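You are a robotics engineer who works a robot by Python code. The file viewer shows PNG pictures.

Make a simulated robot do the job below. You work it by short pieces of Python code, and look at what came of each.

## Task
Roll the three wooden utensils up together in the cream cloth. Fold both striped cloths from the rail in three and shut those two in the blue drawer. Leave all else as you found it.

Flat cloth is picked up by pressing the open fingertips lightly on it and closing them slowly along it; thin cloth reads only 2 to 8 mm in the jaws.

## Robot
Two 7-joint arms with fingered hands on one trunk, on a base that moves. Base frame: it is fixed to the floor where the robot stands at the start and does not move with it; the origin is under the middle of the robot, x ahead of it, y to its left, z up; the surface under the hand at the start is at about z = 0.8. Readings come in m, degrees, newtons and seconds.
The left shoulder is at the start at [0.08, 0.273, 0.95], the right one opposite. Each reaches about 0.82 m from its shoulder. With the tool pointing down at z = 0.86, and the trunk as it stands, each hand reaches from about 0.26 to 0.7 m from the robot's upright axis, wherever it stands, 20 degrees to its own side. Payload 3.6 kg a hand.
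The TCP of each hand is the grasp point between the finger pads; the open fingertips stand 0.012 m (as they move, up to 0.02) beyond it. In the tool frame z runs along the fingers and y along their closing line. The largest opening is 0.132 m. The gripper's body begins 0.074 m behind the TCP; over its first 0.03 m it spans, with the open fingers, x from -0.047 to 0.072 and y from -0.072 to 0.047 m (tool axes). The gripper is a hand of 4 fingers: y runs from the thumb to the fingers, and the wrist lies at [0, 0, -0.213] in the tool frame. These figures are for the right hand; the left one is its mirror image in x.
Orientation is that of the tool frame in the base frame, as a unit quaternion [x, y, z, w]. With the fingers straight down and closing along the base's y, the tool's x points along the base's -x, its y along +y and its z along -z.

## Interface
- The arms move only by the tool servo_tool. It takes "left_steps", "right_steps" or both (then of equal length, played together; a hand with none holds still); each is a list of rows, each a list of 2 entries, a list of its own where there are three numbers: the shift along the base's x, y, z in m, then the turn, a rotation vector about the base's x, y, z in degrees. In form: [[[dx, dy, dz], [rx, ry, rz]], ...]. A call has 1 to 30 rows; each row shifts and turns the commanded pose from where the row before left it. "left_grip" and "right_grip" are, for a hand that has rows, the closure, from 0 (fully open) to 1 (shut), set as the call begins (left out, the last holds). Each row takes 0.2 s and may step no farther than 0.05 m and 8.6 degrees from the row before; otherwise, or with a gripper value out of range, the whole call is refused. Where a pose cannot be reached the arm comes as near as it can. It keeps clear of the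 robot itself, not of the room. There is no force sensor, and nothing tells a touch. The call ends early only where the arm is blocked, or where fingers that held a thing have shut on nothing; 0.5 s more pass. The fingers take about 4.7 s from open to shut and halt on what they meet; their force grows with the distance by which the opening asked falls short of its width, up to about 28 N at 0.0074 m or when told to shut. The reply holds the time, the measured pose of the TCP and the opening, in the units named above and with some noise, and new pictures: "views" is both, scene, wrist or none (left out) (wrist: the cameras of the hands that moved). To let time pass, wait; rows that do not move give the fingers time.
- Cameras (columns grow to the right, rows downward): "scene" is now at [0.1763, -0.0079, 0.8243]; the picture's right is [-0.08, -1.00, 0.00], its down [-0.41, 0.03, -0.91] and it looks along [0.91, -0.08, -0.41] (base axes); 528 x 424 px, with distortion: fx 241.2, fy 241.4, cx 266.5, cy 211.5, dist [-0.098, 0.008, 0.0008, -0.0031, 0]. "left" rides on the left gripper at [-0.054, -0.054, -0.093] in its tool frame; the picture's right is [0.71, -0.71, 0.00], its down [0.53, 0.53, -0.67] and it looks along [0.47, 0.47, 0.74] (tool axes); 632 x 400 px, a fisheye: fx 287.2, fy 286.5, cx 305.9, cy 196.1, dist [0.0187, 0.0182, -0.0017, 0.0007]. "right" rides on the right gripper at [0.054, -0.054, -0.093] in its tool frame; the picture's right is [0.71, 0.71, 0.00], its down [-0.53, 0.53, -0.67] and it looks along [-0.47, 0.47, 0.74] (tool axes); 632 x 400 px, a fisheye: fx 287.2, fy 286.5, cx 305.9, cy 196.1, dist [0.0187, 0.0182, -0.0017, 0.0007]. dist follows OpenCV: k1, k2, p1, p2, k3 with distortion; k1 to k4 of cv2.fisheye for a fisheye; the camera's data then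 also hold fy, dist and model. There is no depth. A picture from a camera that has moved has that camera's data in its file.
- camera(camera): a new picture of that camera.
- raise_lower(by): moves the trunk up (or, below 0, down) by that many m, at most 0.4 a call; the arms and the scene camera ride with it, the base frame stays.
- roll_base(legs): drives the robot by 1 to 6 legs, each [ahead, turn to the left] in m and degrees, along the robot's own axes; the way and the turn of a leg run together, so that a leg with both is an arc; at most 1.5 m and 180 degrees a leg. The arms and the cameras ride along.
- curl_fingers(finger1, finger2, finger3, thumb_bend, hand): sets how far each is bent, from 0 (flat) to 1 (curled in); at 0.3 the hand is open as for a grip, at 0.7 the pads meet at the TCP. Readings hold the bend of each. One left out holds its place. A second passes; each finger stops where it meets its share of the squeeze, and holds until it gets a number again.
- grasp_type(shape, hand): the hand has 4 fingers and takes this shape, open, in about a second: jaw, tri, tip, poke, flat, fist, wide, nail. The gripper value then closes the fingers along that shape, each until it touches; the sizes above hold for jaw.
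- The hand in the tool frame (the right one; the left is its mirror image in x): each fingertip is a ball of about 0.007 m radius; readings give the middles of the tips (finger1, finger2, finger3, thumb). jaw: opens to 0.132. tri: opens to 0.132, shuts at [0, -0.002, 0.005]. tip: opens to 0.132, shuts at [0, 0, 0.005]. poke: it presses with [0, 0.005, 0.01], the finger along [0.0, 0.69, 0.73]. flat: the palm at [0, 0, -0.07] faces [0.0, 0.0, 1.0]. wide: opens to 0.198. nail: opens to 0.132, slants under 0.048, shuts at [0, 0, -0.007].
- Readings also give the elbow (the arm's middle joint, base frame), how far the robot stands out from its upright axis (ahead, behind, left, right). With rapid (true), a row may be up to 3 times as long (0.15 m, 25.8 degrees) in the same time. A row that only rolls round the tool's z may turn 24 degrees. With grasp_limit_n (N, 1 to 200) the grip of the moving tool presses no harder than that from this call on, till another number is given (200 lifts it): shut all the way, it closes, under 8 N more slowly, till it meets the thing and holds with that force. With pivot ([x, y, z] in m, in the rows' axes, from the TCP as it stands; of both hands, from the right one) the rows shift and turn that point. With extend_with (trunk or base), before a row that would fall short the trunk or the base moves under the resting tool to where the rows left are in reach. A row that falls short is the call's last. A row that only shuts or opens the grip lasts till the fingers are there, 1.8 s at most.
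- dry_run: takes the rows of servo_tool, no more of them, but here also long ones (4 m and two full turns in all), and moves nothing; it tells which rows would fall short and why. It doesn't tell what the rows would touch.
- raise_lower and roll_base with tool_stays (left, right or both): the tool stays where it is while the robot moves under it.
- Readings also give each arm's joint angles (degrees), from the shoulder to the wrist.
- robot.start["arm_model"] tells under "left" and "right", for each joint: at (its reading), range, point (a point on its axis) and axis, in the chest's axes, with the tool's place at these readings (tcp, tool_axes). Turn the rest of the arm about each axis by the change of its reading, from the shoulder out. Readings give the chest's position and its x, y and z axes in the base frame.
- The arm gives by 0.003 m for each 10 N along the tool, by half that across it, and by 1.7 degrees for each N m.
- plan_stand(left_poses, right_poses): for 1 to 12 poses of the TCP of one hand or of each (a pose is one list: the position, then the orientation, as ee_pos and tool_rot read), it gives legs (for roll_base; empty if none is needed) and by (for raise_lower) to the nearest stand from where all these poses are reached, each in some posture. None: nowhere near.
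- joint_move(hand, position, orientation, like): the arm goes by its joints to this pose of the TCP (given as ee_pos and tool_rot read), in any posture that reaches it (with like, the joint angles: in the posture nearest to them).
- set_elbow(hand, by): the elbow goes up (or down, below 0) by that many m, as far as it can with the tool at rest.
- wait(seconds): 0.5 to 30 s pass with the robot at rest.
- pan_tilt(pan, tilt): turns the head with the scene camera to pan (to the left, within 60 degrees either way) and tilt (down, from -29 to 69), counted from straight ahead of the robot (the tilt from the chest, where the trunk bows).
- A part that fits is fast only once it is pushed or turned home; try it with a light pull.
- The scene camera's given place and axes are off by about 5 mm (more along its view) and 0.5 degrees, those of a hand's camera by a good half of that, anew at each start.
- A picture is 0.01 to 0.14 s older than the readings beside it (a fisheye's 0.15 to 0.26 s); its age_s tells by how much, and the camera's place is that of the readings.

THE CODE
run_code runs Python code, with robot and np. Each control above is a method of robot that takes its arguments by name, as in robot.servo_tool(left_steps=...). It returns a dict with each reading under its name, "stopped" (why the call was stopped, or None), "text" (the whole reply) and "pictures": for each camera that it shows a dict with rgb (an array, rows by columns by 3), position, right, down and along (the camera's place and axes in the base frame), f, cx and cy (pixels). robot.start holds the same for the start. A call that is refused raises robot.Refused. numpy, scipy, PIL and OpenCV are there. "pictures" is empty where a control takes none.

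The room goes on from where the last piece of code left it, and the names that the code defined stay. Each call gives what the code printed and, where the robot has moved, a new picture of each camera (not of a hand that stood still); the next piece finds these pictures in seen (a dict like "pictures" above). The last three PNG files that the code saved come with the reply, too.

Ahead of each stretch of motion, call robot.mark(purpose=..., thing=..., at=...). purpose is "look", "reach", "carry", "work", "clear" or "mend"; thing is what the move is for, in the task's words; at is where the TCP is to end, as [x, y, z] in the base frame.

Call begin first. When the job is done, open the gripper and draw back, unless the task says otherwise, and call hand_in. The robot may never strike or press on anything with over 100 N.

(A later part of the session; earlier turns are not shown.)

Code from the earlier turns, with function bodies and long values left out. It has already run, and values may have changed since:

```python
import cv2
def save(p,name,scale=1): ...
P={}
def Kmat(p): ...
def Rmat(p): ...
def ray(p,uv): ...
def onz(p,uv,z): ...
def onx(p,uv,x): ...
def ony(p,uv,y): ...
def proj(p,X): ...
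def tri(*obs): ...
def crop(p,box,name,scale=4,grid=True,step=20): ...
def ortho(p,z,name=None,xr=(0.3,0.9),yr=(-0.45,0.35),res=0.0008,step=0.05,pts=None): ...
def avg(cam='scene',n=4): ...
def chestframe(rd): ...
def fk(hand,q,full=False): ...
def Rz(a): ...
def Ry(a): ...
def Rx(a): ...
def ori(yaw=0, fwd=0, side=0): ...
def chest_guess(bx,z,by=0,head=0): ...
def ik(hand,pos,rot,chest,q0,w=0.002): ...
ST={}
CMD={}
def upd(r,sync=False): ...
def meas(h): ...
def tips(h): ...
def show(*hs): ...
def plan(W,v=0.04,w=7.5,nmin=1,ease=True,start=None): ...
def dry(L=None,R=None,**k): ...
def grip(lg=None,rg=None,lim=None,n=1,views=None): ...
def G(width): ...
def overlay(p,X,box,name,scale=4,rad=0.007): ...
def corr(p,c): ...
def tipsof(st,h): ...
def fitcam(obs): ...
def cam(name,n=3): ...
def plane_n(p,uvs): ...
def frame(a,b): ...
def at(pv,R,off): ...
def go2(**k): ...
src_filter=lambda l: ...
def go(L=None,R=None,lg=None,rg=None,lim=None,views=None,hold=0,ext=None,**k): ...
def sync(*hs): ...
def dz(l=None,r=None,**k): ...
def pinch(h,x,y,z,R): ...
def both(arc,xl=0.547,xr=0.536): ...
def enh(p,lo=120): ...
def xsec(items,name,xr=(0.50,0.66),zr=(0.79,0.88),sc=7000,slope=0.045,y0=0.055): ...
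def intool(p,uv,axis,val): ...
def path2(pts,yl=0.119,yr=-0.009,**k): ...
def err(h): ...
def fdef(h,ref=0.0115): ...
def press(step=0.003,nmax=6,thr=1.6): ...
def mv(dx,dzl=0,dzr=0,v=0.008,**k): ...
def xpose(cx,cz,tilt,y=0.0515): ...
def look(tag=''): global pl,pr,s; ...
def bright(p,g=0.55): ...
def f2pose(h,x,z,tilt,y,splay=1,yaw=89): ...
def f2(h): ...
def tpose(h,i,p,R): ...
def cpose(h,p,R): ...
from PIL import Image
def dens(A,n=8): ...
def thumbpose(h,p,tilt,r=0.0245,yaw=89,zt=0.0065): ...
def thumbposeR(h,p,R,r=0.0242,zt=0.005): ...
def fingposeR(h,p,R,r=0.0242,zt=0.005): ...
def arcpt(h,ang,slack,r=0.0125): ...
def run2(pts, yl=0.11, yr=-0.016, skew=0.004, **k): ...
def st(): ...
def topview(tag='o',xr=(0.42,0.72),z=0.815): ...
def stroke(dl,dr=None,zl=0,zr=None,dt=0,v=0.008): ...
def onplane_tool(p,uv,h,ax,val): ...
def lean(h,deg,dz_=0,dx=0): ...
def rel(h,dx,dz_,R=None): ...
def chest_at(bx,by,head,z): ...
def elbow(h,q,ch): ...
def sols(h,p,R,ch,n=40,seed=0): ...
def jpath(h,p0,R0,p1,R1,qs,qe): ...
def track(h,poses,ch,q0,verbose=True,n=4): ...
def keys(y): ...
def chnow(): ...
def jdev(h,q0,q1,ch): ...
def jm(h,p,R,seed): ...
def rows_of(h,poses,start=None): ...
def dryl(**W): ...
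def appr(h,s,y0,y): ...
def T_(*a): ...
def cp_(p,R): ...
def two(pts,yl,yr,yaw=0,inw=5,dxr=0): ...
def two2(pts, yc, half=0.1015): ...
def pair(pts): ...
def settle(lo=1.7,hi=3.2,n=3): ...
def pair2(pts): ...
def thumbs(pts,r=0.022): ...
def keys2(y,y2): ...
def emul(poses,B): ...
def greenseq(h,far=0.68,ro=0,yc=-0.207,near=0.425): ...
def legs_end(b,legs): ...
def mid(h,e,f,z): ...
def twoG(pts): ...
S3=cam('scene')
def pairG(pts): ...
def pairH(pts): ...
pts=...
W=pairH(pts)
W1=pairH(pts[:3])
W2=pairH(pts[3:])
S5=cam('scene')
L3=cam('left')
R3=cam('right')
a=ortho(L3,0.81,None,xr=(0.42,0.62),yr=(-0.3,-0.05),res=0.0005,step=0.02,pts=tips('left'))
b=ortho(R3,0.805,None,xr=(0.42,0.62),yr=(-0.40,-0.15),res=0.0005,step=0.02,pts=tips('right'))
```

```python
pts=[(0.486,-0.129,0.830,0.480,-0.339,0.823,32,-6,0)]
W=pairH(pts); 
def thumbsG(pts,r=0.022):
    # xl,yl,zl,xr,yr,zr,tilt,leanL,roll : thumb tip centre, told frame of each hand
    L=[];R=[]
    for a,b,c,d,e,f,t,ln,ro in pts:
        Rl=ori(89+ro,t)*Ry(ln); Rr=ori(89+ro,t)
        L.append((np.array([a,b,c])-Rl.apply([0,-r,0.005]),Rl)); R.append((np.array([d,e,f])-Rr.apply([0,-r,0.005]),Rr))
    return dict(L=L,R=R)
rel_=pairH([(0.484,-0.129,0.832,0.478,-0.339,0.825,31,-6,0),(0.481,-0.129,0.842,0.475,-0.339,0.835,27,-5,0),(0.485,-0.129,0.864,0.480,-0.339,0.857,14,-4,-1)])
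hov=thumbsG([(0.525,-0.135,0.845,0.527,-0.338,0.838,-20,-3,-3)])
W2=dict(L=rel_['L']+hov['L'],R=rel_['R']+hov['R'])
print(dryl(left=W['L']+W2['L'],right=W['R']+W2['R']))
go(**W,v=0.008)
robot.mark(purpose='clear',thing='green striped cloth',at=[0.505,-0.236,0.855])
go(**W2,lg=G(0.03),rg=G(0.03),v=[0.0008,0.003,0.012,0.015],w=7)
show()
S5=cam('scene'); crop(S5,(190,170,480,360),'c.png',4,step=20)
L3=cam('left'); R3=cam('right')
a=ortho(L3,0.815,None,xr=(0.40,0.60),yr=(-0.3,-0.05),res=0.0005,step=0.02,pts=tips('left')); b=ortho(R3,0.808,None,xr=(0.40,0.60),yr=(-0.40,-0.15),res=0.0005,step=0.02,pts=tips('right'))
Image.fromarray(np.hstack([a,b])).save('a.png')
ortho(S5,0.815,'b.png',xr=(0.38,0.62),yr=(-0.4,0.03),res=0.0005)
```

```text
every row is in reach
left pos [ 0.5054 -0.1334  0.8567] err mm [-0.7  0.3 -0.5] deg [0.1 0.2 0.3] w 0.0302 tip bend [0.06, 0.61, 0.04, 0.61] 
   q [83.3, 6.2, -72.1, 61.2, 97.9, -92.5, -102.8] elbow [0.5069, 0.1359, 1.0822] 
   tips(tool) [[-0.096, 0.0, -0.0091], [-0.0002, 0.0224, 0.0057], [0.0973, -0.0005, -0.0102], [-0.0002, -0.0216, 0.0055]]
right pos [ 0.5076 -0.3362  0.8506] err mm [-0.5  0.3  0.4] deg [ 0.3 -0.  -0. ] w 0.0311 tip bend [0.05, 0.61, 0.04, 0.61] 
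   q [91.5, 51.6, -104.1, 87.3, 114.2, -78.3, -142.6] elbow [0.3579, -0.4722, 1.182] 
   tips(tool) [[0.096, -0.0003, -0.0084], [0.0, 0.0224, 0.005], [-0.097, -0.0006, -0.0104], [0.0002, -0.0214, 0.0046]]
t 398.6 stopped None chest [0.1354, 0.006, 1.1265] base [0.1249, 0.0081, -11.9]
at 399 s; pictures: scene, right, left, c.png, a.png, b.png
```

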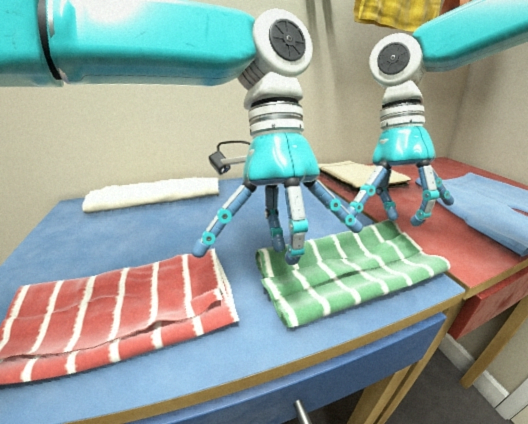

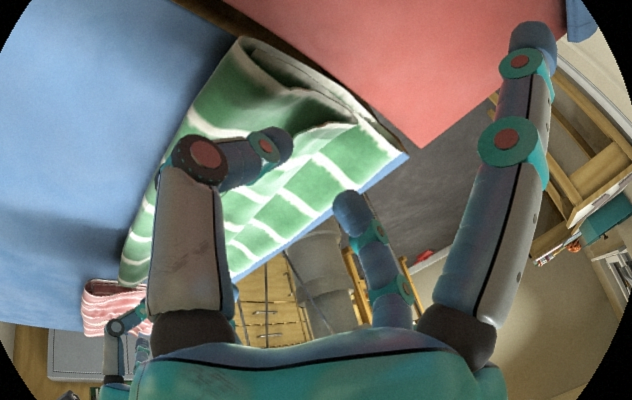

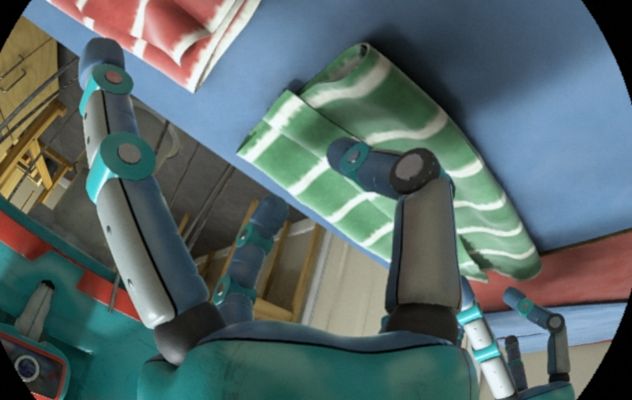

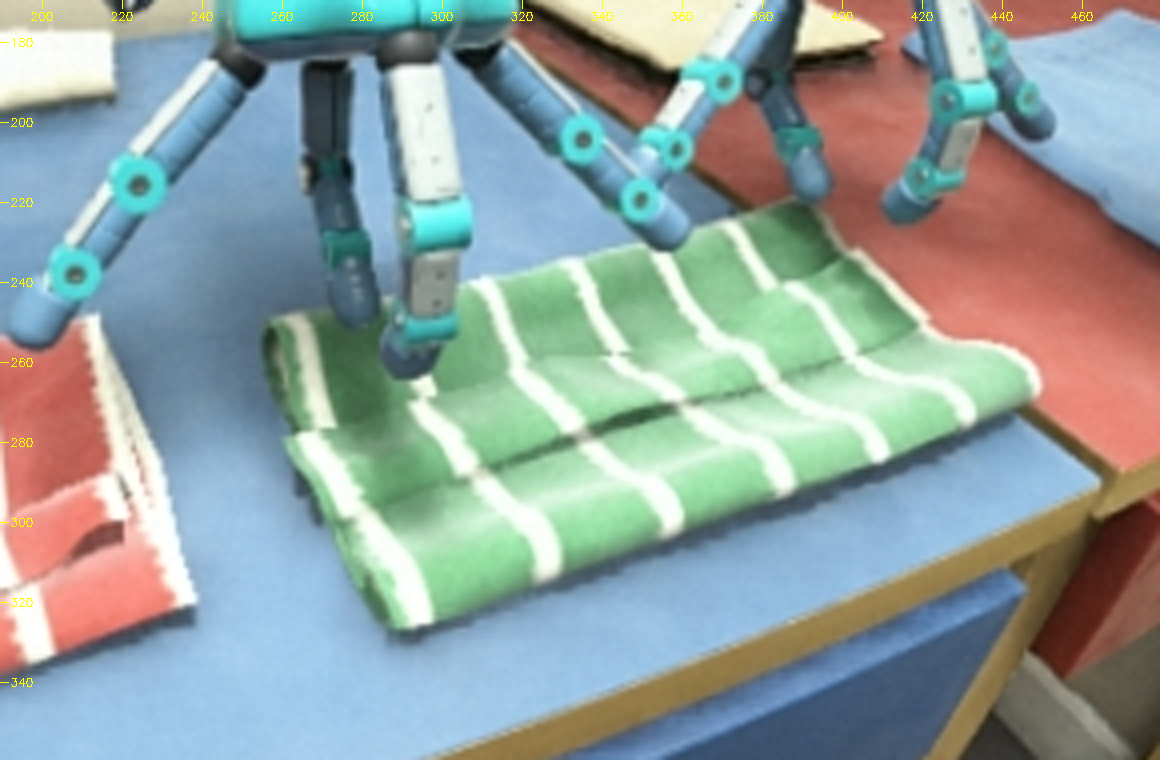

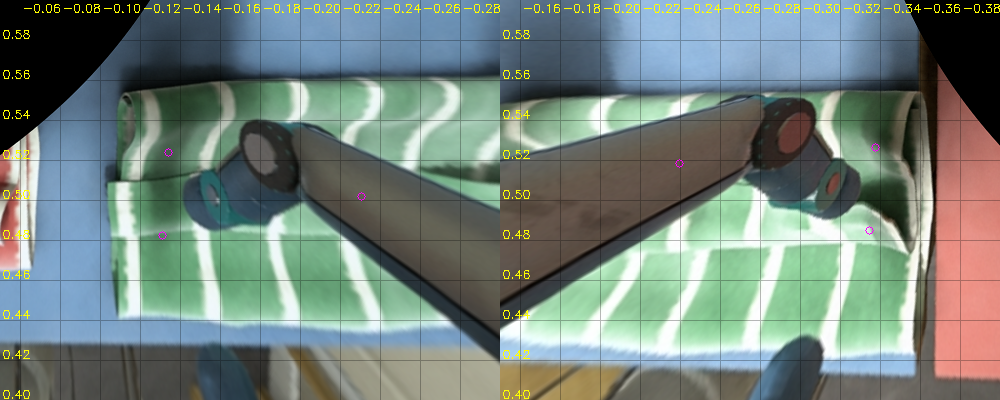

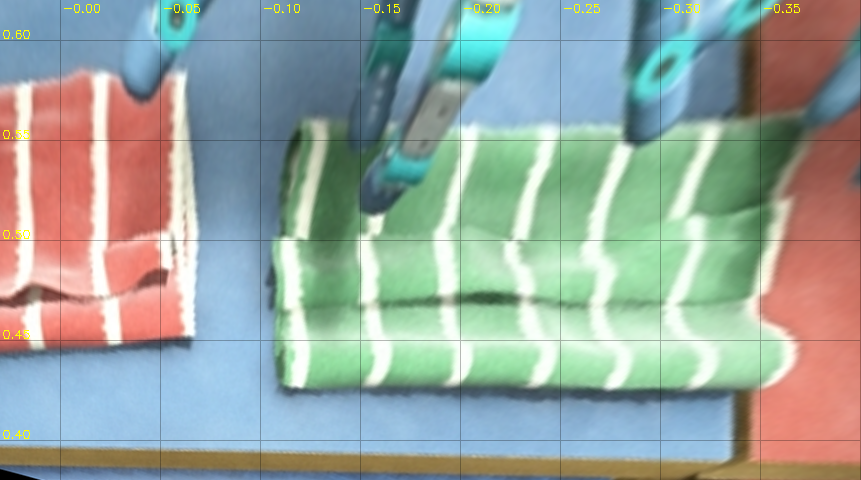

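```python
robot.mark(purpose='work',thing='green striped cloth',at=[0.425,-0.233,0.845])
zl,zr=0.8170,0.8090
pts=[(0.524,-0.130,zl+0.004,0.526,-0.335,zr+0.004,-22,-3,-3),(0.516,-0.130,zl,0.518,-0.335,zr,-22,-3,-3),(0.475,-0.130,zl+0.001,0.475,-0.335,zr+0.001,-22,-3,-3),(0.456,-0.130,zl+0.006,0.454,-0.335,zr+0.006,-22,-3,-3),(0.443,-0.130,zl+0.018,0.441,-0.335,zr+0.018,-22,-3,-3)]
W=thumbsG(pts); print(dryl(left=W['L'],right=W['R']))
go(**W,v=[0.01,0.006,0.008,0.008,0.008])
show()
S5=cam('scene'); crop(S5,(190,170,480,360),'c.png',4,step=20)
ortho(S5,0.815,'b.png',xr=(0.38,0.62),yr=(-0.4,0.03),res=0.0005)
```

```text
every row is in reach
left pos [ 0.4234 -0.1287  0.8474] err mm [-1.1  0.  -0.5] deg [-0.  -0.4  0.3] w 0.0302 tip bend [0.06, 0.61, 0.04, 0.61] 
   q [80.0, 7.9, -73.7, 79.5, 97.4, -88.5, -87.6] elbow [0.5089, 0.15, 1.0642] 
   tips(tool) [[-0.096, 0.0, -0.0091], [-0.0002, 0.0224, 0.0057], [0.0973, -0.0005, -0.0102], [-0.0002, -0.0216, 0.0055]]
right pos [ 0.422  -0.3336  0.8404] err mm [-0.5 -0.1  0.5] deg [ 0.  -0.2 -0.1] w 0.0311 tip bend [0.05, 0.61, 0.04, 0.61] 
   q [91.2, 60.8, -106.5, 108.1, 109.5, -73.3, -132.1] elbow [0.323, -0.506, 1.1899] 
   tips(tool) [[0.096, -0.0003, -0.0084], [0.0, 0.0224, 0.005], [-0.097, -0.0006, -0.0104], [0.0002, -0.0214, 0.0046]]
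t 402.2 stopped None chest [0.1355, 0.006, 1.1247] base [0.1249, 0.0081, -11.9]
at 402 s; pictures: scene, right, left, c.png, b.png
```

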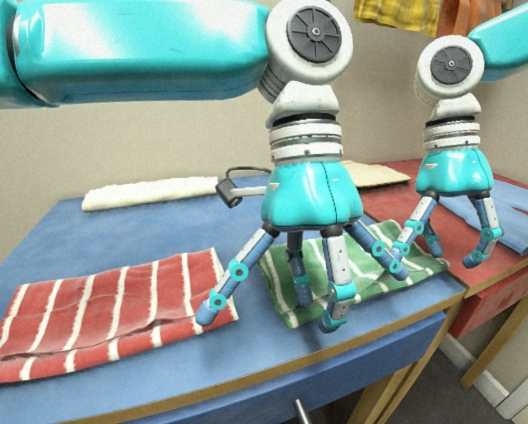

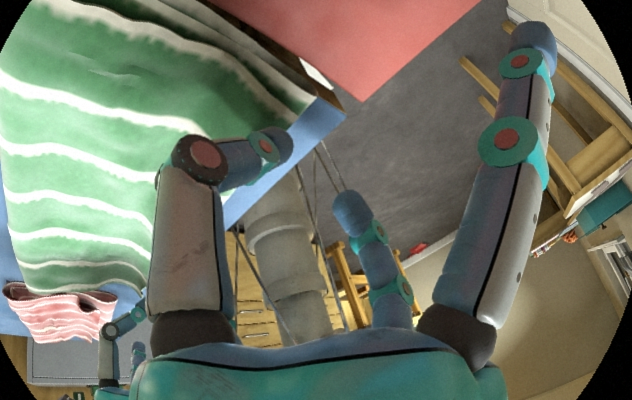

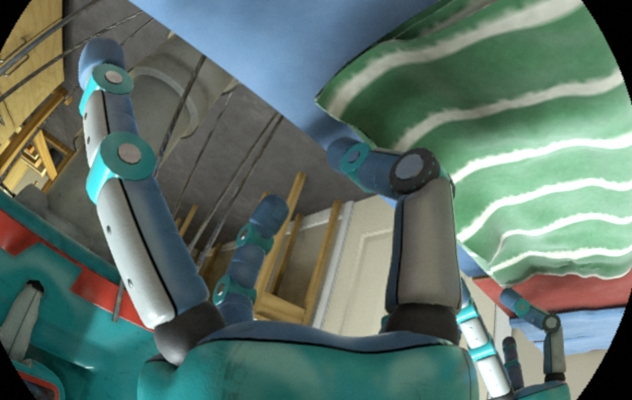

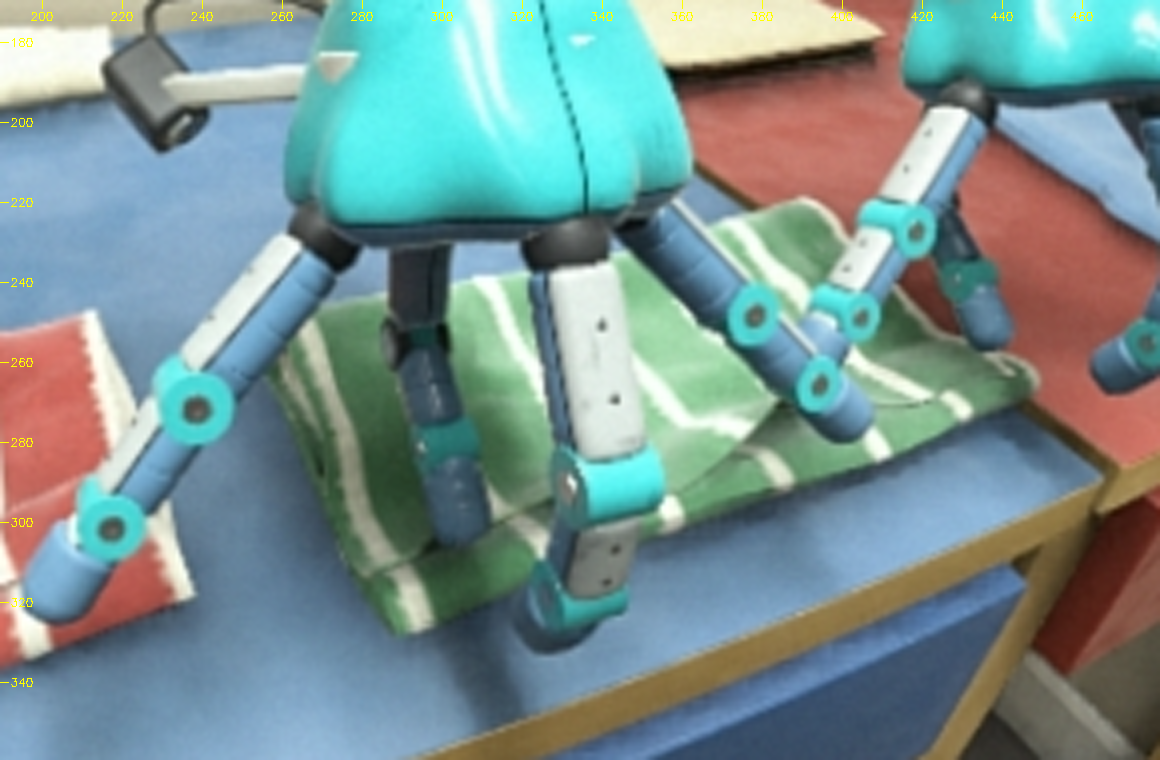

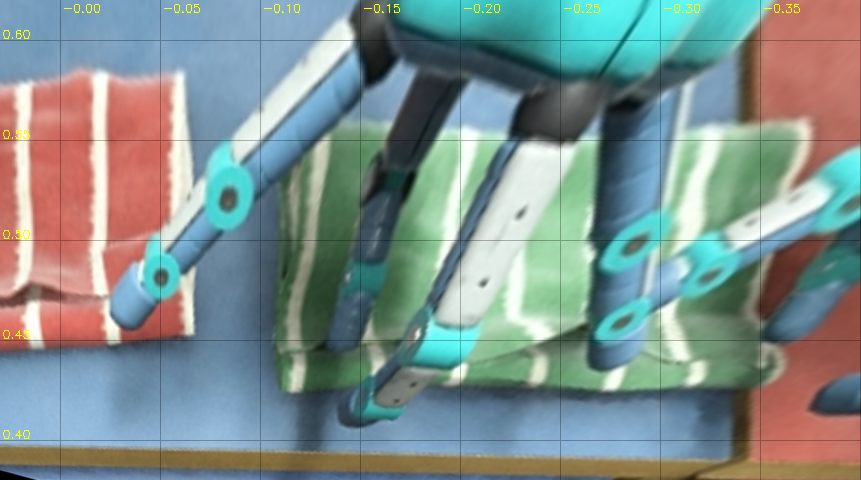

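```python
R7=cam('right')
a=crop(R7,(0,265,130,355),None,7,step=20)
b=crop(L3,(90,0,280,100),None,5,step=20)
c=crop(S3,(150,240,250,345),None,7,step=10)
Image.fromarray(a).save('a.png');Image.fromarray(b).save('b.png');Image.fromarray(c).save('c.png')
```

```text
at 402 s; pictures: a.png, b.png, c.png
```

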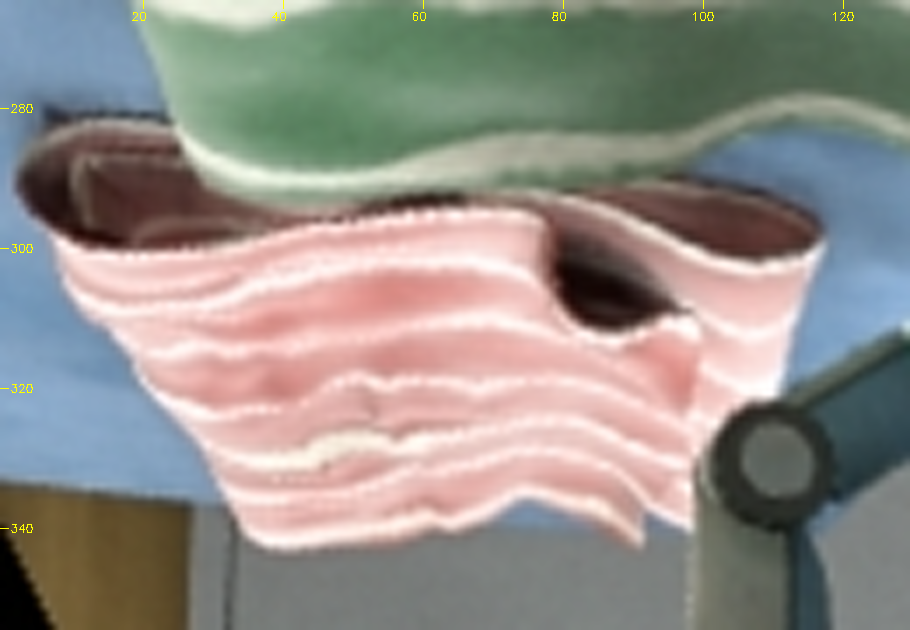

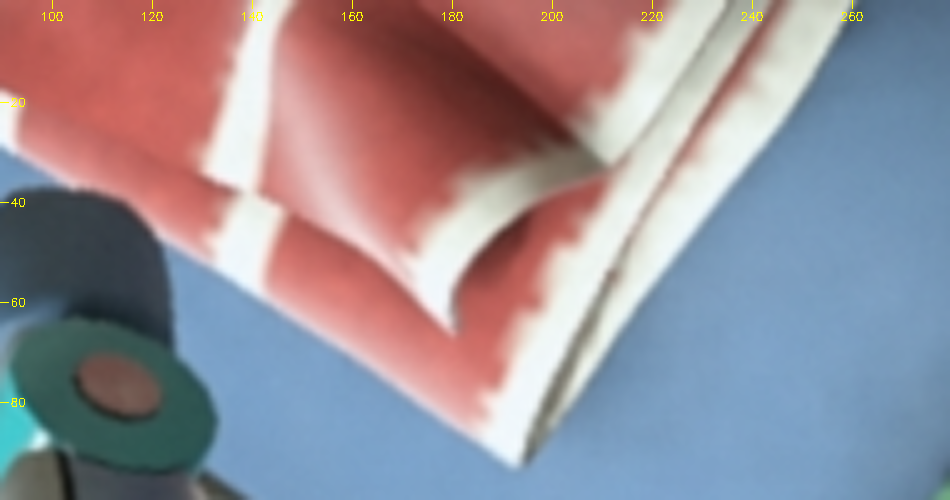

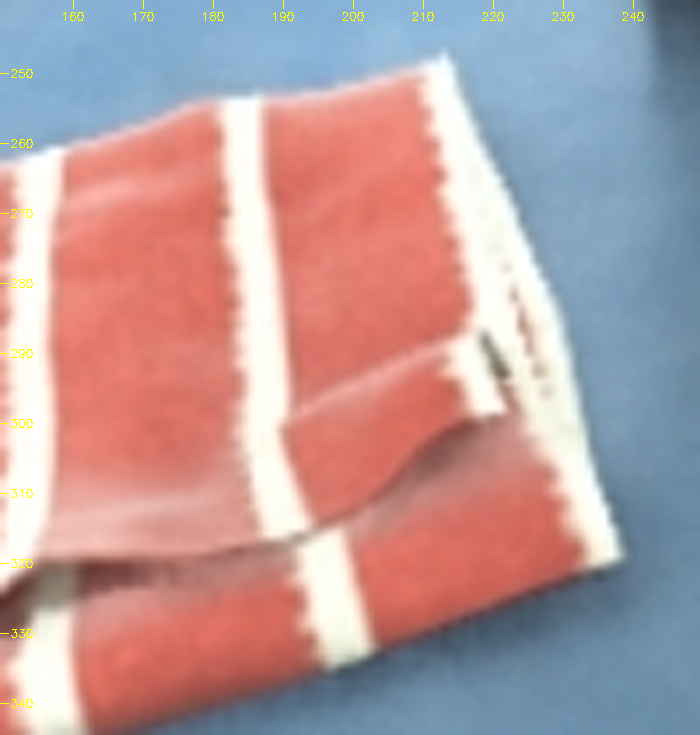

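```python
def TH(p,R,r=0.013,zt=0.005): return (np.array(p)-R.apply([0,-r,zt]),R)
def clean(t): return t.replace('; with extend_with the robot looks for a place from which the rows are in reach','').replace('\n',' | ')
def start_after(h,B):
    # pose of the hand once the base has moved to B, in the present frame = as it stands
    return CMD[h]
def packetseq(h,yc,xs,yd,half=0.085):
    s=1 if h=='left' else -1
    return [TH([xs,yc+s*half,0.86],ori(89,22)),TH([xs,yc+s*half,0.815],ori(89,22)),TH([0.408,(yc+yd)/2+s*half,0.815],ori(89,62)),([0.33,yd+s*half,0.87],ori(89,55)),([0.36,yd+s*half,0.80],ori(89,35)),([0.28,yd+s*half,0.70],ori(89,30)),([0.27,yd+s*half,0.85],ori(89,25))]
def pullseq(): return [([0.30,-0.045,0.78],ori(89,55)),([0.368,-0.045,0.72],ori(89,55)),([0.24,-0.045,0.72],ori(89,48)),([0.125,-0.045,0.72],ori(89,35)),([0.11,-0.05,0.80],ori(89,25)),([0.3,-0.05,0.88],ori(89,22))]
wait=[([0.30,0.12,0.9],ori(89,10)),([0.36,0.16,0.9],ori(89,22))]+[([0.36,0.16,0.9],ori(89,22))]*4
for B in [(-0.19,0.02,8),(-0.17,0.02,8),(-0.21,0.02,8),(-0.19,0.0,12),(-0.19,-0.03,10)]:
    L=wait+packetseq('left',0.062,0.495,0.03); R=pullseq()+packetseq('right',0.062,0.505,0.03)
    print(B,clean(dryl(left=emul(L,B),right=emul(R,B))))
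for B in [(-0.19,0.02,-15),(-0.19,0.02,-20),(-0.17,0.02,-20),(-0.17,0.02,-25),(-0.19,-0.03,-15)]:
    L=packetseq('left',-0.232,0.472,-0.14); R=packetseq('right',-0.232,0.472,-0.14)
    print(B,clean(dryl(left=emul(L,B),right=emul(R,B))))
```

```text
(-0.19, 0.02, 8) left hand would fall short: row 8 (row 8: the arm is stretched; short by 0.035 m and 0.0 degrees; another posture of the arm reaches the last pose)
(-0.17, 0.02, 8) every row is in reach
(-0.21, 0.02, 8) left hand would fall short: row 7, 8 (row 7: the arm is stretched; short by 0.022 m and 0.0 degrees; another posture of the arm reaches the last pose)
(-0.19, 0.0, 12) left hand would fall short: row 7, 8 (row 7: the arm is stretched; short by 0.018 m and 0.0 degrees; another posture of the arm reaches the last pose)
(-0.19, -0.03, 10) left hand would fall short: row 8 (row 8: the arm is stretched; short by 0.044 m and 0.0 degrees; another posture of the arm reaches the last pose)
(-0.19, 0.02, -15) left hand would fall short: row 1, 2 (row 1: the arm is stretched; short by 0.045 m and 6.0 degrees; another posture of the arm reaches the last pose) | right hand would fall short: row 2 (row 2: joint 7 at its end (1 is at the shoulder); short by 0.012 m and 0.0 degrees; another posture of the arm reaches the last pose)
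(-0.19, 0.02, -20) right hand would fall short: row 1, 2 (row 1: joint 7 at its end (1 is at the shoulder); short by 0.033 m and 4.0 degrees; the last pose is in reach with the trunk moved by -0.1 m)
(-0.17, 0.02, -20) right hand would fall short: row 2 (row 2: joint 7 at its end (1 is at the shoulder); short by 0.034 m and 0.0 degrees; the last pose is in reach with the trunk moved by 0.15 m)
(-0.17, 0.02, -25) right hand would fall short: row 1, 2 (row 1: joint 7 at its end (1 is at the shoulder); short by 0.04 m and 4.0 degrees; the last pose is in reach with the trunk moved by -0.2 m)
(-0.19, -0.03, -15) every row is in reach
at 402 s; pictures: scene
```

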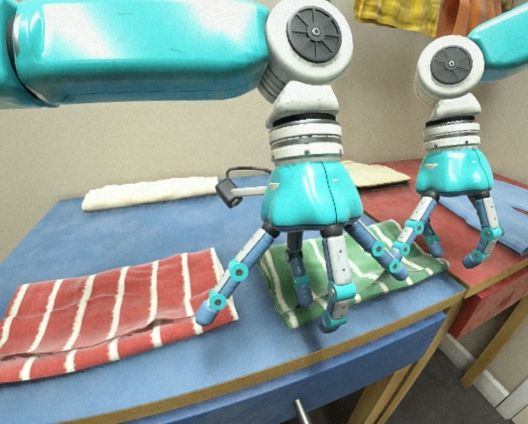

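```python
def pullseq(y=-0.045,xe=0.125,te=32,yaw=0): return [([0.30,y,0.78],Rz(yaw)*ori(89,55)),([0.368,y,0.72],Rz(yaw)*ori(89,55)),([0.24,y,0.72],Rz(yaw)*ori(89,48)),([xe,y,0.72],Rz(yaw)*ori(89,te)),([xe-0.01,y,0.78],Rz(yaw)*ori(89,te-5)),([0.3,-0.05,0.88],ori(89,22))]
for B in [(-0.16,0.02,8),(-0.14,0.02,8),(-0.12,0.02,8),(-0.14,0.02,12),(-0.14,0.03,4)]:
  for k in [dict(),dict(y=-0.08),dict(y=-0.08,xe=0.09),dict(y=-0.08,xe=0.09,yaw=12)]:
    L=wait+packetseq('left',0.062,0.495,0.03,0.1); R=pullseq(**k)+packetseq('right',0.062,0.505,0.03,0.1)
    print(B,k,clean(dryl(left=emul(L,B),right=emul(R,B))))
for B in [(-0.14,0.02,-12),(-0.14,0.02,-16),(-0.14,0.02,-20),(-0.12,0.02,-16),(-0.10,0.015,-16)]:
    L=packetseq('left',-0.232,0.472,-0.10,0.1); R=packetseq('right',-0.232,0.472,-0.10,0.1)
    print(B,clean(dryl(left=emul(L,B),right=emul(R,B))))
```

```text
(-0.16, 0.02, 8) {} every row is in reach
(-0.16, 0.02, 8) {'y': -0.08} every row is in reach
(-0.16, 0.02, 8) {'y': -0.08, 'xe': 0.09} right hand would fall short: row 5, 6, 7 (row 5: the arm would meet the robot's body; short by 0.054 m and 4.0 degrees; another posture of the arm reaches the last pose)
(-0.16, 0.02, 8) {'y': -0.08, 'xe': 0.09, 'yaw': 12} right hand would fall short: row 5, 6, 7 (row 5: the arm would meet the robot's body; short by 0.054 m and 4.0 degrees; another posture of the arm reaches the last pose)
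(-0.14, 0.02, 8) {} right hand would fall short: row 5 (row 5: the arm would meet the robot's body; short by 0.043 m and 3.0 degrees; another posture of the arm reaches the last pose)
(-0.14, 0.02, 8) {'y': -0.08} right hand would fall short: row 5, 6 (row 5: the arm would meet the robot's body; short by 0.048 m and 3.0 degrees; another posture of the arm reaches the last pose)
(-0.14, 0.02, 8) {'y': -0.08, 'xe': 0.09} right hand would fall short: row 5, 6, 7, 8, 9, 10, 11, 12 (row 5: the arm would meet the robot's body; short by 0.056 m and 4.0 degrees; another posture of the arm reaches the last pose)
(-0.14, 0.02, 8) {'y': -0.08, 'xe': 0.09, 'yaw': 12} right hand would fall short: row 5, 6, 7, 8, 9, 10, 11, 12 (row 5: the arm would meet the robot's body; short by 0.056 m and 4.0 degrees; another posture of the arm reaches the last pose)
(-0.12, 0.02, 8) {} right hand would fall short: row 5, 6, 7 (row 5: the arm would meet the robot's body; short by 0.054 m and 4.0 degrees; another posture of the arm reaches the last pose)
(-0.12, 0.02, 8) {'y': -0.08} right hand would fall short: row 5, 6, 7 (row 5: the arm would meet the robot's body; short by 0.056 m and 4.0 degrees; another posture of the arm reaches the last pose)
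(-0.12, 0.02, 8) {'y': -0.08, 'xe': 0.09} right hand would fall short: row 5, 6, 7, 8, 9, 10, 11, 12 (row 5: the arm would meet the robot's body; short by 0.056 m and 4.0 degrees; another posture of the arm reaches the last pose)
(-0.12, 0.02, 8) {'y': -0.08, 'xe': 0.09, 'yaw': 12} right hand would fall short: row 5, 6, 7, 8, 9, 10, 11, 12 (row 5: the arm would meet the robot's body; short by 0.054 m and 4.0 degrees; another posture of the arm reaches the last pose)
(-0.14, 0.02, 12) {} right hand would fall short: row 5, 6 (row 5: the arm would meet the robot's body; short by 0.049 m and 5.0 degrees; another posture of the arm reaches the last pose)
(-0.14, 0.02, 12) {'y': -0.08} right hand would fall short: row 5, 6 (row 5: the arm would meet the robot's body; short by 0.053 m and 5.0 degrees; another posture of the arm reaches the last pose)
(-0.14, 0.02, 12) {'y': -0.08, 'xe': 0.09} right hand would fall short: row 5, 6, 7, 8, 9, 10, 11, 12 (row 5: the arm would meet the robot's body; short by 0.056 m and 5.0 degrees; another posture of the arm reaches the last pose)
(-0.14, 0.02, 12) {'y': -0.08, 'xe': 0.09, 'yaw': 12} right hand would fall short: row 5, 6, 7, 8, 9, 10, 11, 12 (row 5: the arm would meet the robot's body; short by 0.056 m and 4.0 degrees; another posture of the arm reaches the last pose)
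(-0.14, 0.03, 4) {} right hand would fall short: row 5 (row 5: the arm would meet the robot's body; short by 0.035 m and 3.0 degrees; another posture of the arm reaches the last pose)
(-0.14, 0.03, 4) {'y': -0.08} right hand would fall short: row 5 (row 5: the arm would meet the robot's body; short by 0.041 m and 4.0 degrees; another posture of the arm reaches the last pose)
(-0.14, 0.03, 4) {'y': -0.08, 'xe': 0.09} right hand would fall short: row 5, 6, 7, 8, 9, 10, 11, 12 (row 5: the arm would meet the robot's body; short by 0.056 m and 5.0 degrees; another posture of the arm reaches the last pose)
(-0.14, 0.03, 4) {'y': -0.08, 'xe': 0.09, 'yaw': 12} right hand would fall short: row 5, 6, 7, 8, 9, 10, 11, 12 (row 5: the arm would meet the robot's body; short by 0.056 m and 5.0 degrees; another posture of the arm reaches the last pose)
(-0.14, 0.02, -12) every row is in reach
(-0.14, 0.02, -16) every row is in reach
(-0.14, 0.02, -20) every row is in reach
(-0.12, 0.02, -16) every row is in reach
(-0.1, 0.015, -16) every row is in reach
at 402 s; pictures: scene
```

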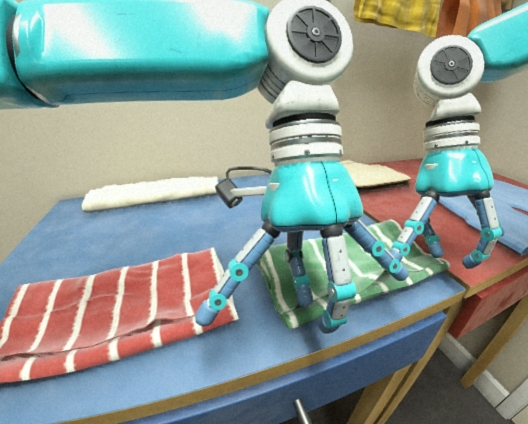

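```python
robot.mark(purpose='reach',thing='handle of the blue drawer',at=[0.368,-0.045,0.72])
r=upd(robot.roll_base(legs=[[-0.29,19.9]]),sync=True); print(r['stopped'])
r=upd(robot.pan_tilt(pan=-12,tilt=28))
show()
S6=cam('scene'); P['drawer0']=S6
Image.fromarray(S6['rgb']).resize((1056,848),Image.BICUBIC).save('s.png')
```

```text
None
left pos [ 0.164  -0.0154  0.8475] err mm [ 0.1  0.1 -0.1] deg [0. 0. 0.] w 0.0302 tip bend [0.06, 0.61, 0.04, 0.61] 
   q [79.9, 7.9, -73.6, 79.1, 97.6, -88.6, -87.8] elbow [0.1469, 0.2749, 1.0629] 
   tips(tool) [[-0.096, 0.0, -0.0091], [-0.0002, 0.0224, 0.0057], [0.0973, -0.0005, -0.0102], [-0.0002, -0.0216, 0.0055]]
right pos [ 0.2333 -0.2088  0.8402] err mm [ 0.1  0.2 -0.4] deg [-0.1  0.1  0. ] w 0.0311 tip bend [0.05, 0.61, 0.04, 0.61] 
   q [91.1, 60.6, -106.4, 107.9, 109.6, -73.6, -132.6] elbow [0.1998, -0.4038, 1.189] 
   tips(tool) [[0.096, -0.0003, -0.0084], [0.0, 0.0224, 0.005], [-0.097, -0.0006, -0.0104], [0.0002, -0.0214, 0.0046]]
t 405.9 stopped None chest [-0.1532, 0.0103, 1.1246] base [-0.1605, 0.0067, 8.6]
at 406 s; pictures: scene, right, left, s.png
```

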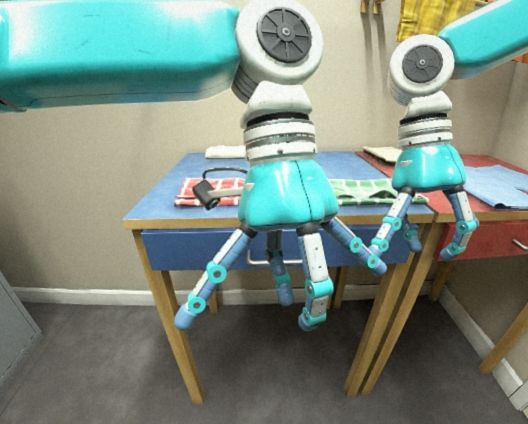

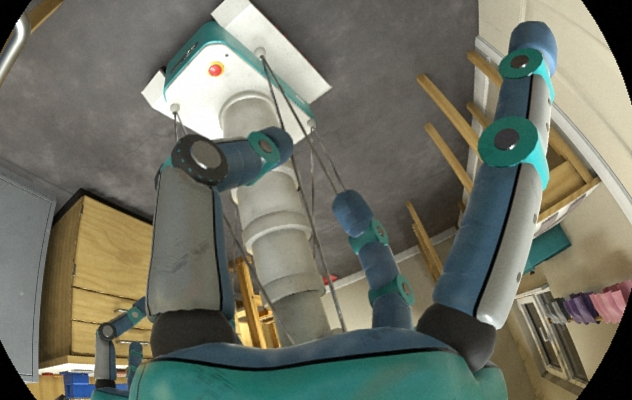

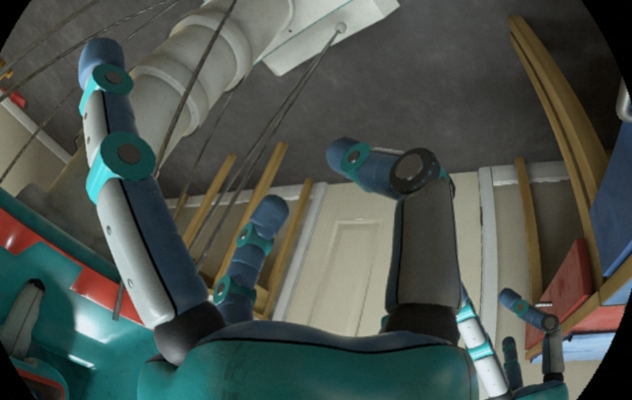

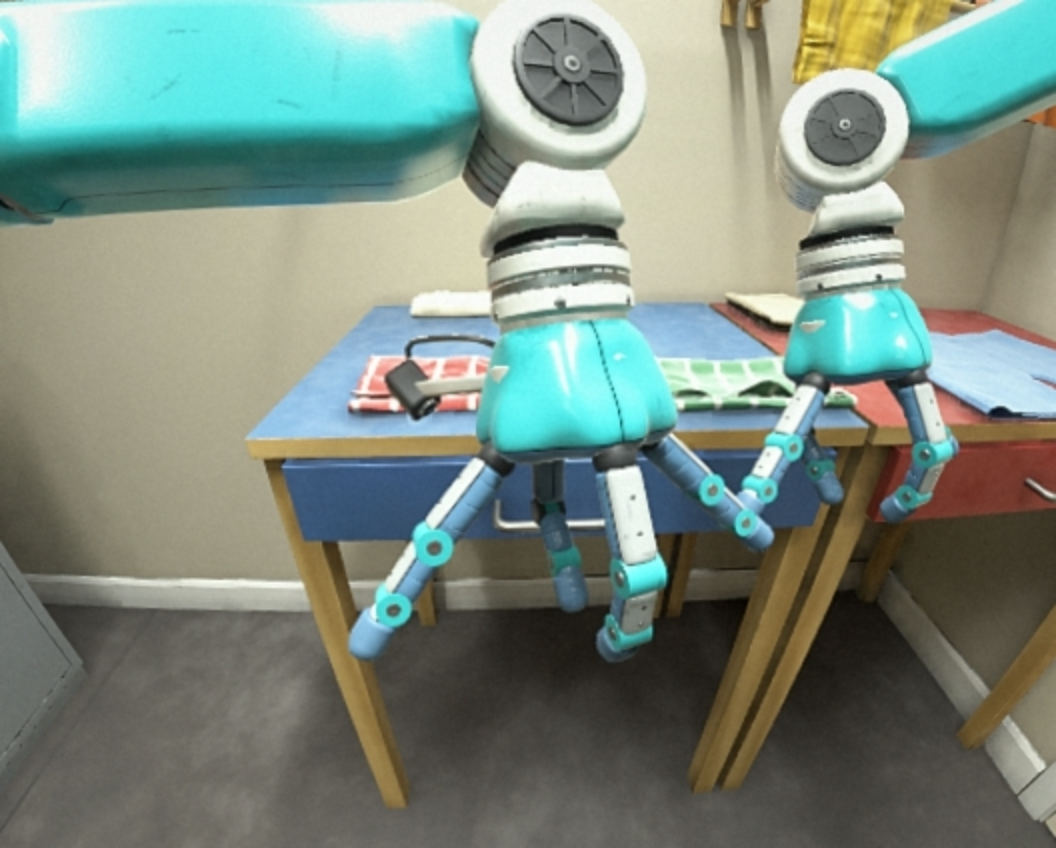

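```python
robot.mark(purpose='reach',thing='handle of the blue drawer',at=[0.368,-0.045,0.72])
Lp=[([0.27,0.10,0.875],ori(95,2)),([0.39,0.165,0.89],ori(89,22))]
Rp=[([0.275,-0.12,0.81],ori(95,18)),([0.328,-0.045,0.752],ori(89,55))]
print(dryl(left=Lp,right=Rp))
go(L=Lp,R=Rp,rg=G(0.045),v=0.03,w=8)
show()
S7=cam('scene'); R8=cam('right'); L8=cam('left')
Image.fromarray(S7['rgb']).resize((1056,848),Image.BICUBIC).save('s.png')
def overlay(p,pts,name,scale=2):
    im=cv2.resize(np.ascontiguousarray(p['rgb']),None,fx=scale,fy=scale,interpolation=cv2.INTER_CUBIC)
    for u in np.atleast_2d(proj(p,pts)):
        if np.isfinite(u).all(): cv2.circle(im,(int((u[0]+.5)*scale),int((u[1]+.5)*scale)),2,(255,0,255),-1)
    Image.fromarray(im).save(name)
hp=[[0.362,y,0.724] for y in np.linspace(0.025,-0.112,12)]
overlay(R8,hp,'a.png')
```

```text
every row is in reach
left pos [0.3897 0.1653 0.8894] err mm [-0.3  0.3 -0.6] deg [ 0.1 -0.   0.2] w 0.0302 tip bend [0.06, 0.61, 0.04, 0.61] 
   q [84.0, 32.6, -77.4, 84.3, 67.7, -73.2, -117.3] elbow [0.1391, 0.3961, 1.122] 
   tips(tool) [[-0.096, 0.0, -0.0091], [-0.0002, 0.0224, 0.0057], [0.0973, -0.0005, -0.0102], [-0.0002, -0.0216, 0.0055]]
right pos [ 0.328  -0.0449  0.752 ] err mm [ 0.   0.1 -0. ] deg [-0.   0.2 -0. ] w 0.0454 tip bend [0.05, 0.57, 0.04, 0.56] 
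   q [77.7, 25.7, -114.2, 106.2, 15.3, -87.3, -44.9] elbow [0.23, -0.2549, 1.06] 
   tips(tool) [[0.096, -0.0003, -0.0084], [-0.0003, 0.0294, 0.0048], [-0.097, -0.0006, -0.0104], [0.0005, -0.0293, 0.0054]]
t 408.8 stopped None chest [-0.1532, 0.0104, 1.1244] base [-0.1606, 0.0067, 8.6]
at 409 s; pictures: scene, right, left, s.png, a.png
```

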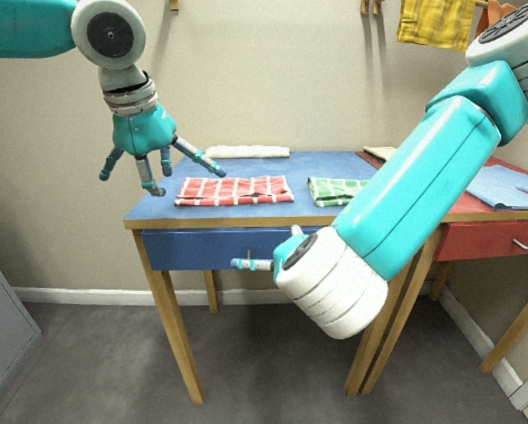

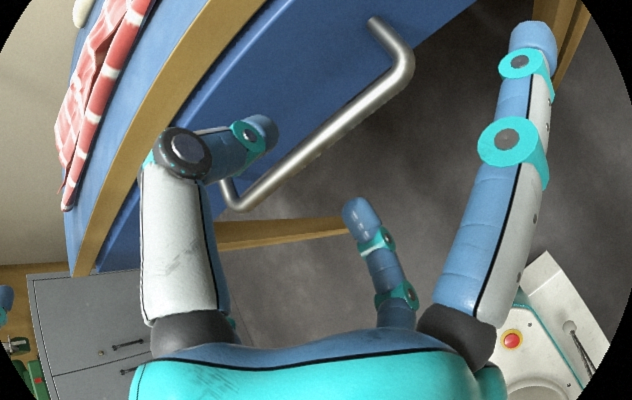

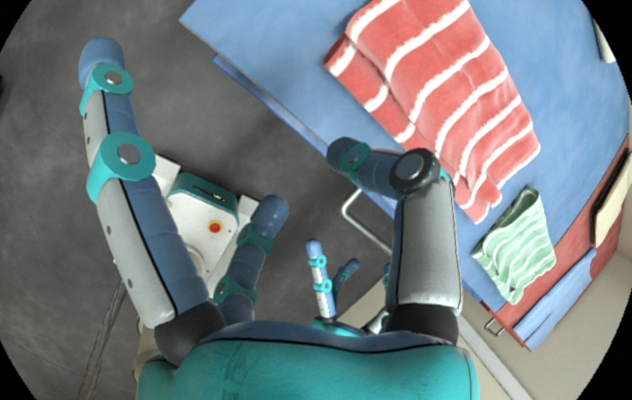

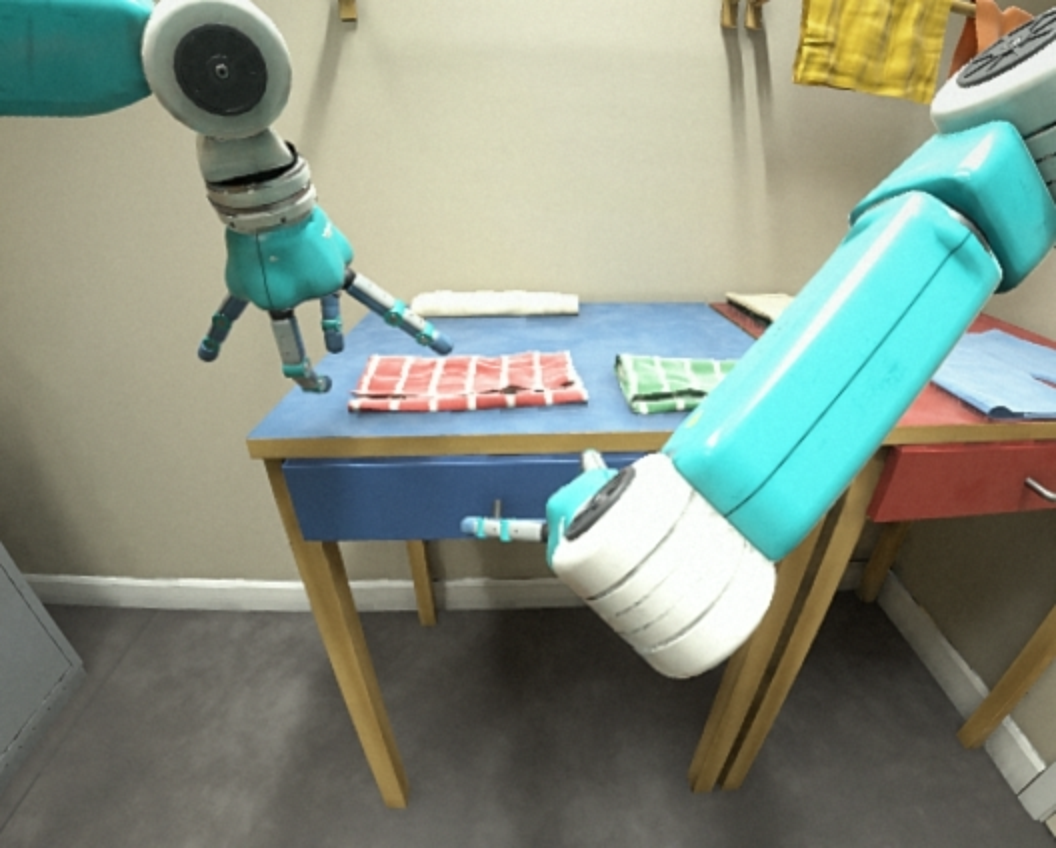

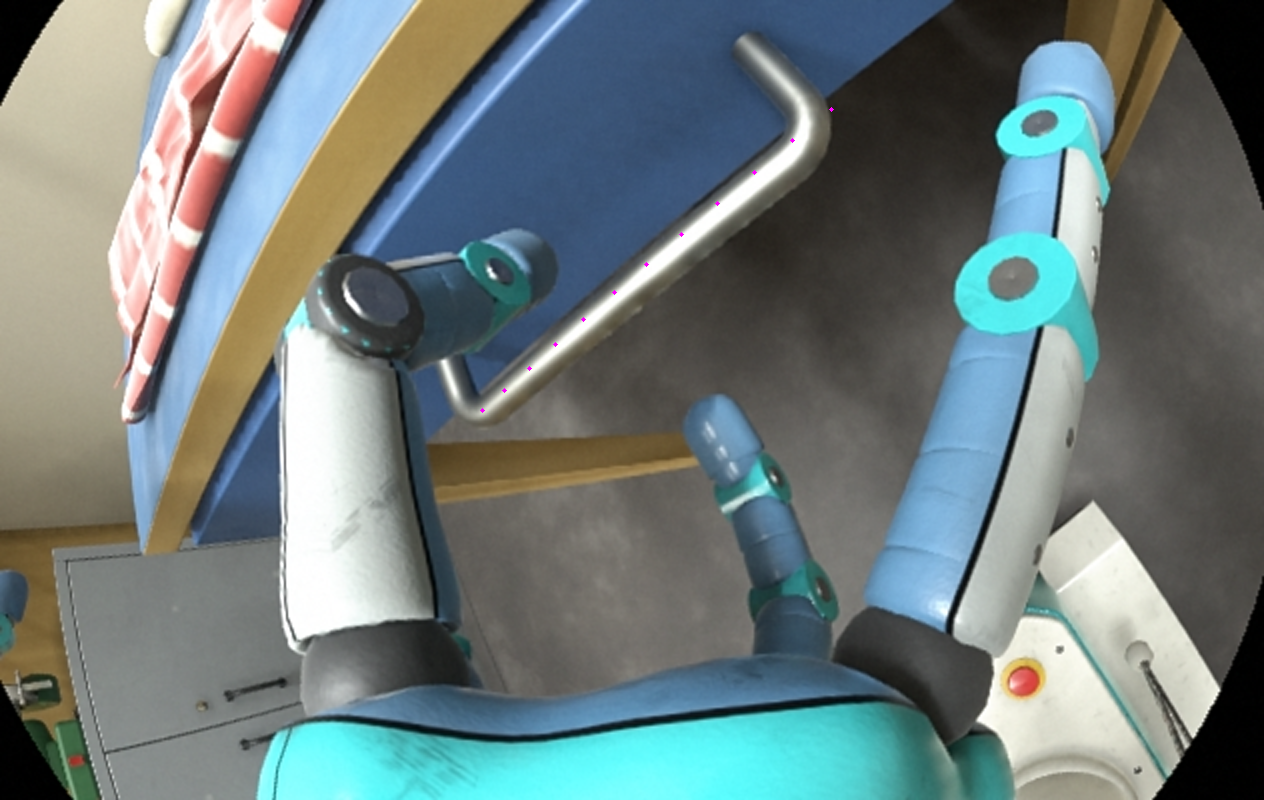

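```python
print('foot',onz(R8,(373,21),0.723),'corner',onz(R8,(405,62),0.723),onz(R8,(240,207),0.723),onz(R8,(325,136),0.723))
print('Lcam corner',T_((L8,(345,211)),(R8,(240,207))))
Rg=ori(89,58); bar=np.array([0.3615,-0.043,0.7225])
tcp=bar+Rg.apply([0,0,0.010]); print(tcp)
pull=[(bar+[-0.12,0,0]+ori(89,50).apply([0,0,0.010]),ori(89,50)),(bar+[-0.235,0,0]+ori(89,33).apply([0,0,0.010]),ori(89,33)),(bar+[-0.245,0,0.05],ori(89,26)),([0.3,-0.05,0.88],ori(89,22))]
print(dryl(right=[(tcp,Rg)]+pull))
go(R=[(tcp,Rg)],rg=G(0.032),v=0.015)
r=upd(robot.curl_fingers(finger2=0.8,thumb_bend=0.8,hand='right'))
show('right')
```

```text
foot [ 0.3962 -0.1087  0.723 ] corner [ 0.3629 -0.1057  0.723 ] [0.3619 0.0273 0.723 ] [ 0.3597 -0.0491  0.723 ]
Lcam corner (array([0.3666, 0.0263, 0.7229]), array([0.0047, 0.0047]))
[ 0.37   -0.043   0.7172]
every row is in reach
right pos [ 0.3709 -0.0428  0.7174] err mm [0.9 0.2 0.2] deg [-0.   0.2 -0.1] w 0.077 fingers bend [0.09, 0.71, 0.05, 0.73] 
   q [74.1, 22.6, -115.7, 92.4, 10.9, -79.8, -45.0] elbow [0.2222, -0.247, 1.035] 
   tips(tool) [[0.0914, 0.0, -0.0049], [0.0002, 0.0089, 0.0009], [-0.0965, 0.0, -0.0081], [-0.0001, 0.0001, 0.0014]]
t 411.8 stopped None chest [-0.1531, 0.0104, 1.1244] base [-0.1605, 0.0067, 8.6]
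at 412 s; pictures: scene, right
```

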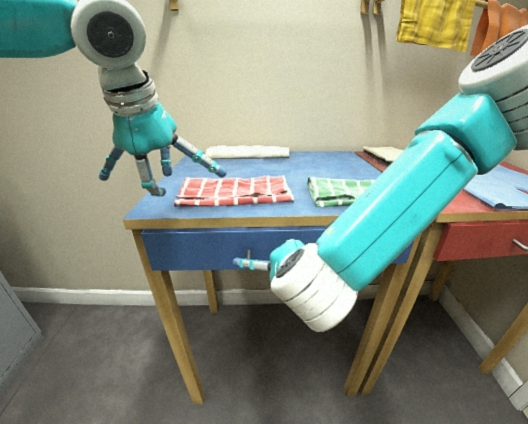

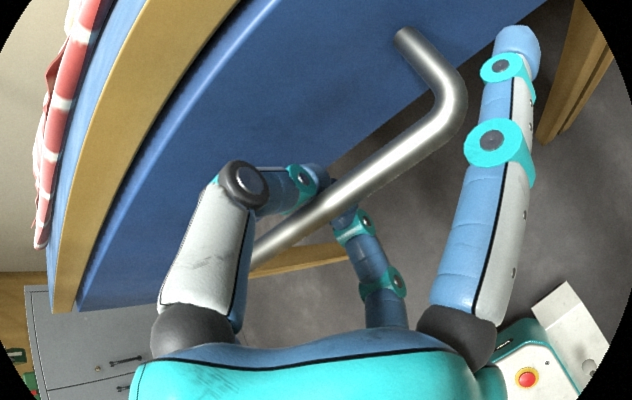

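```python
robot.mark(purpose='work',thing='blue drawer',at=[0.132,-0.043,0.714])
def hp_(d,t): return (bar+[-d,0,0]+ori(89,t).apply([0,0,0.010]),ori(89,t))
go(R=[hp_(0.02,58),hp_(0.16,48)],v=[0.008,0.018])
show('right')
```

```text
right pos [ 0.2137 -0.0417  0.7174] err mm [4.8 1.3 1.6] deg [ 0.2 -0.3 -0.4] w 0.0776 fingers bend [0.09, 0.72, 0.05, 0.72] 
   q [69.5, 19.1, -115.0, 114.6, 15.0, -99.9, -39.8] elbow [0.2099, -0.2371, 1.0058] 
   tips(tool) [[0.0922, -0.0003, -0.0058], [0.0001, 0.0065, 0.0011], [-0.0965, 0.0, -0.0081], [0.0001, -0.0029, 0.0022]]
t 414.6 stopped None chest [-0.1525, 0.0107, 1.1242] base [-0.1605, 0.0067, 8.6]
at 415 s; pictures: scene, right
```

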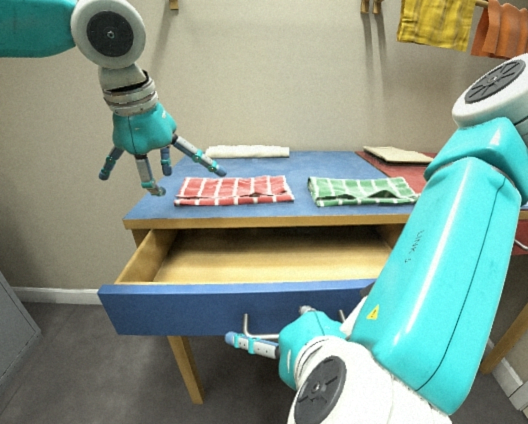

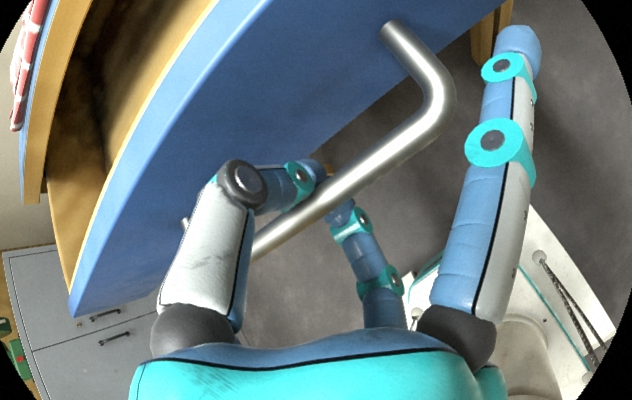

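```python
W=[hp_(0.243,34)]
print(dryl(right=W+[(bar+[-0.25,0,0.05],ori(89,24)),([0.3,-0.05,0.88],ori(89,22))]))
go(R=W,v=0.015,w=4)
show('right')
S8=cam('scene'); L8=cam('left')
Image.fromarray(S8['rgb']).resize((1056,848),Image.BICUBIC).save('s.png')
```

```text
every row is in reach
right pos [ 0.1277 -0.0422  0.7151] err mm [3.6 0.8 0.9] deg [ 0.2  0.  -0.1] w 0.0781 fingers bend [0.08, 0.72, 0.05, 0.72] 
   q [65.4, 18.0, -110.8, 123.6, 23.3, -101.6, -39.3] elbow [0.2, -0.2379, 0.9849] 
   tips(tool) [[0.0934, 0.0003, -0.0057], [0.0001, 0.0065, 0.0011], [-0.0965, 0.0, -0.0081], [-0.0004, -0.0014, 0.0015]]
t 416.5 stopped None chest [-0.1524, 0.0106, 1.1242] base [-0.1605, 0.0067, 8.6]
at 417 s; pictures: scene, right, s.png
```

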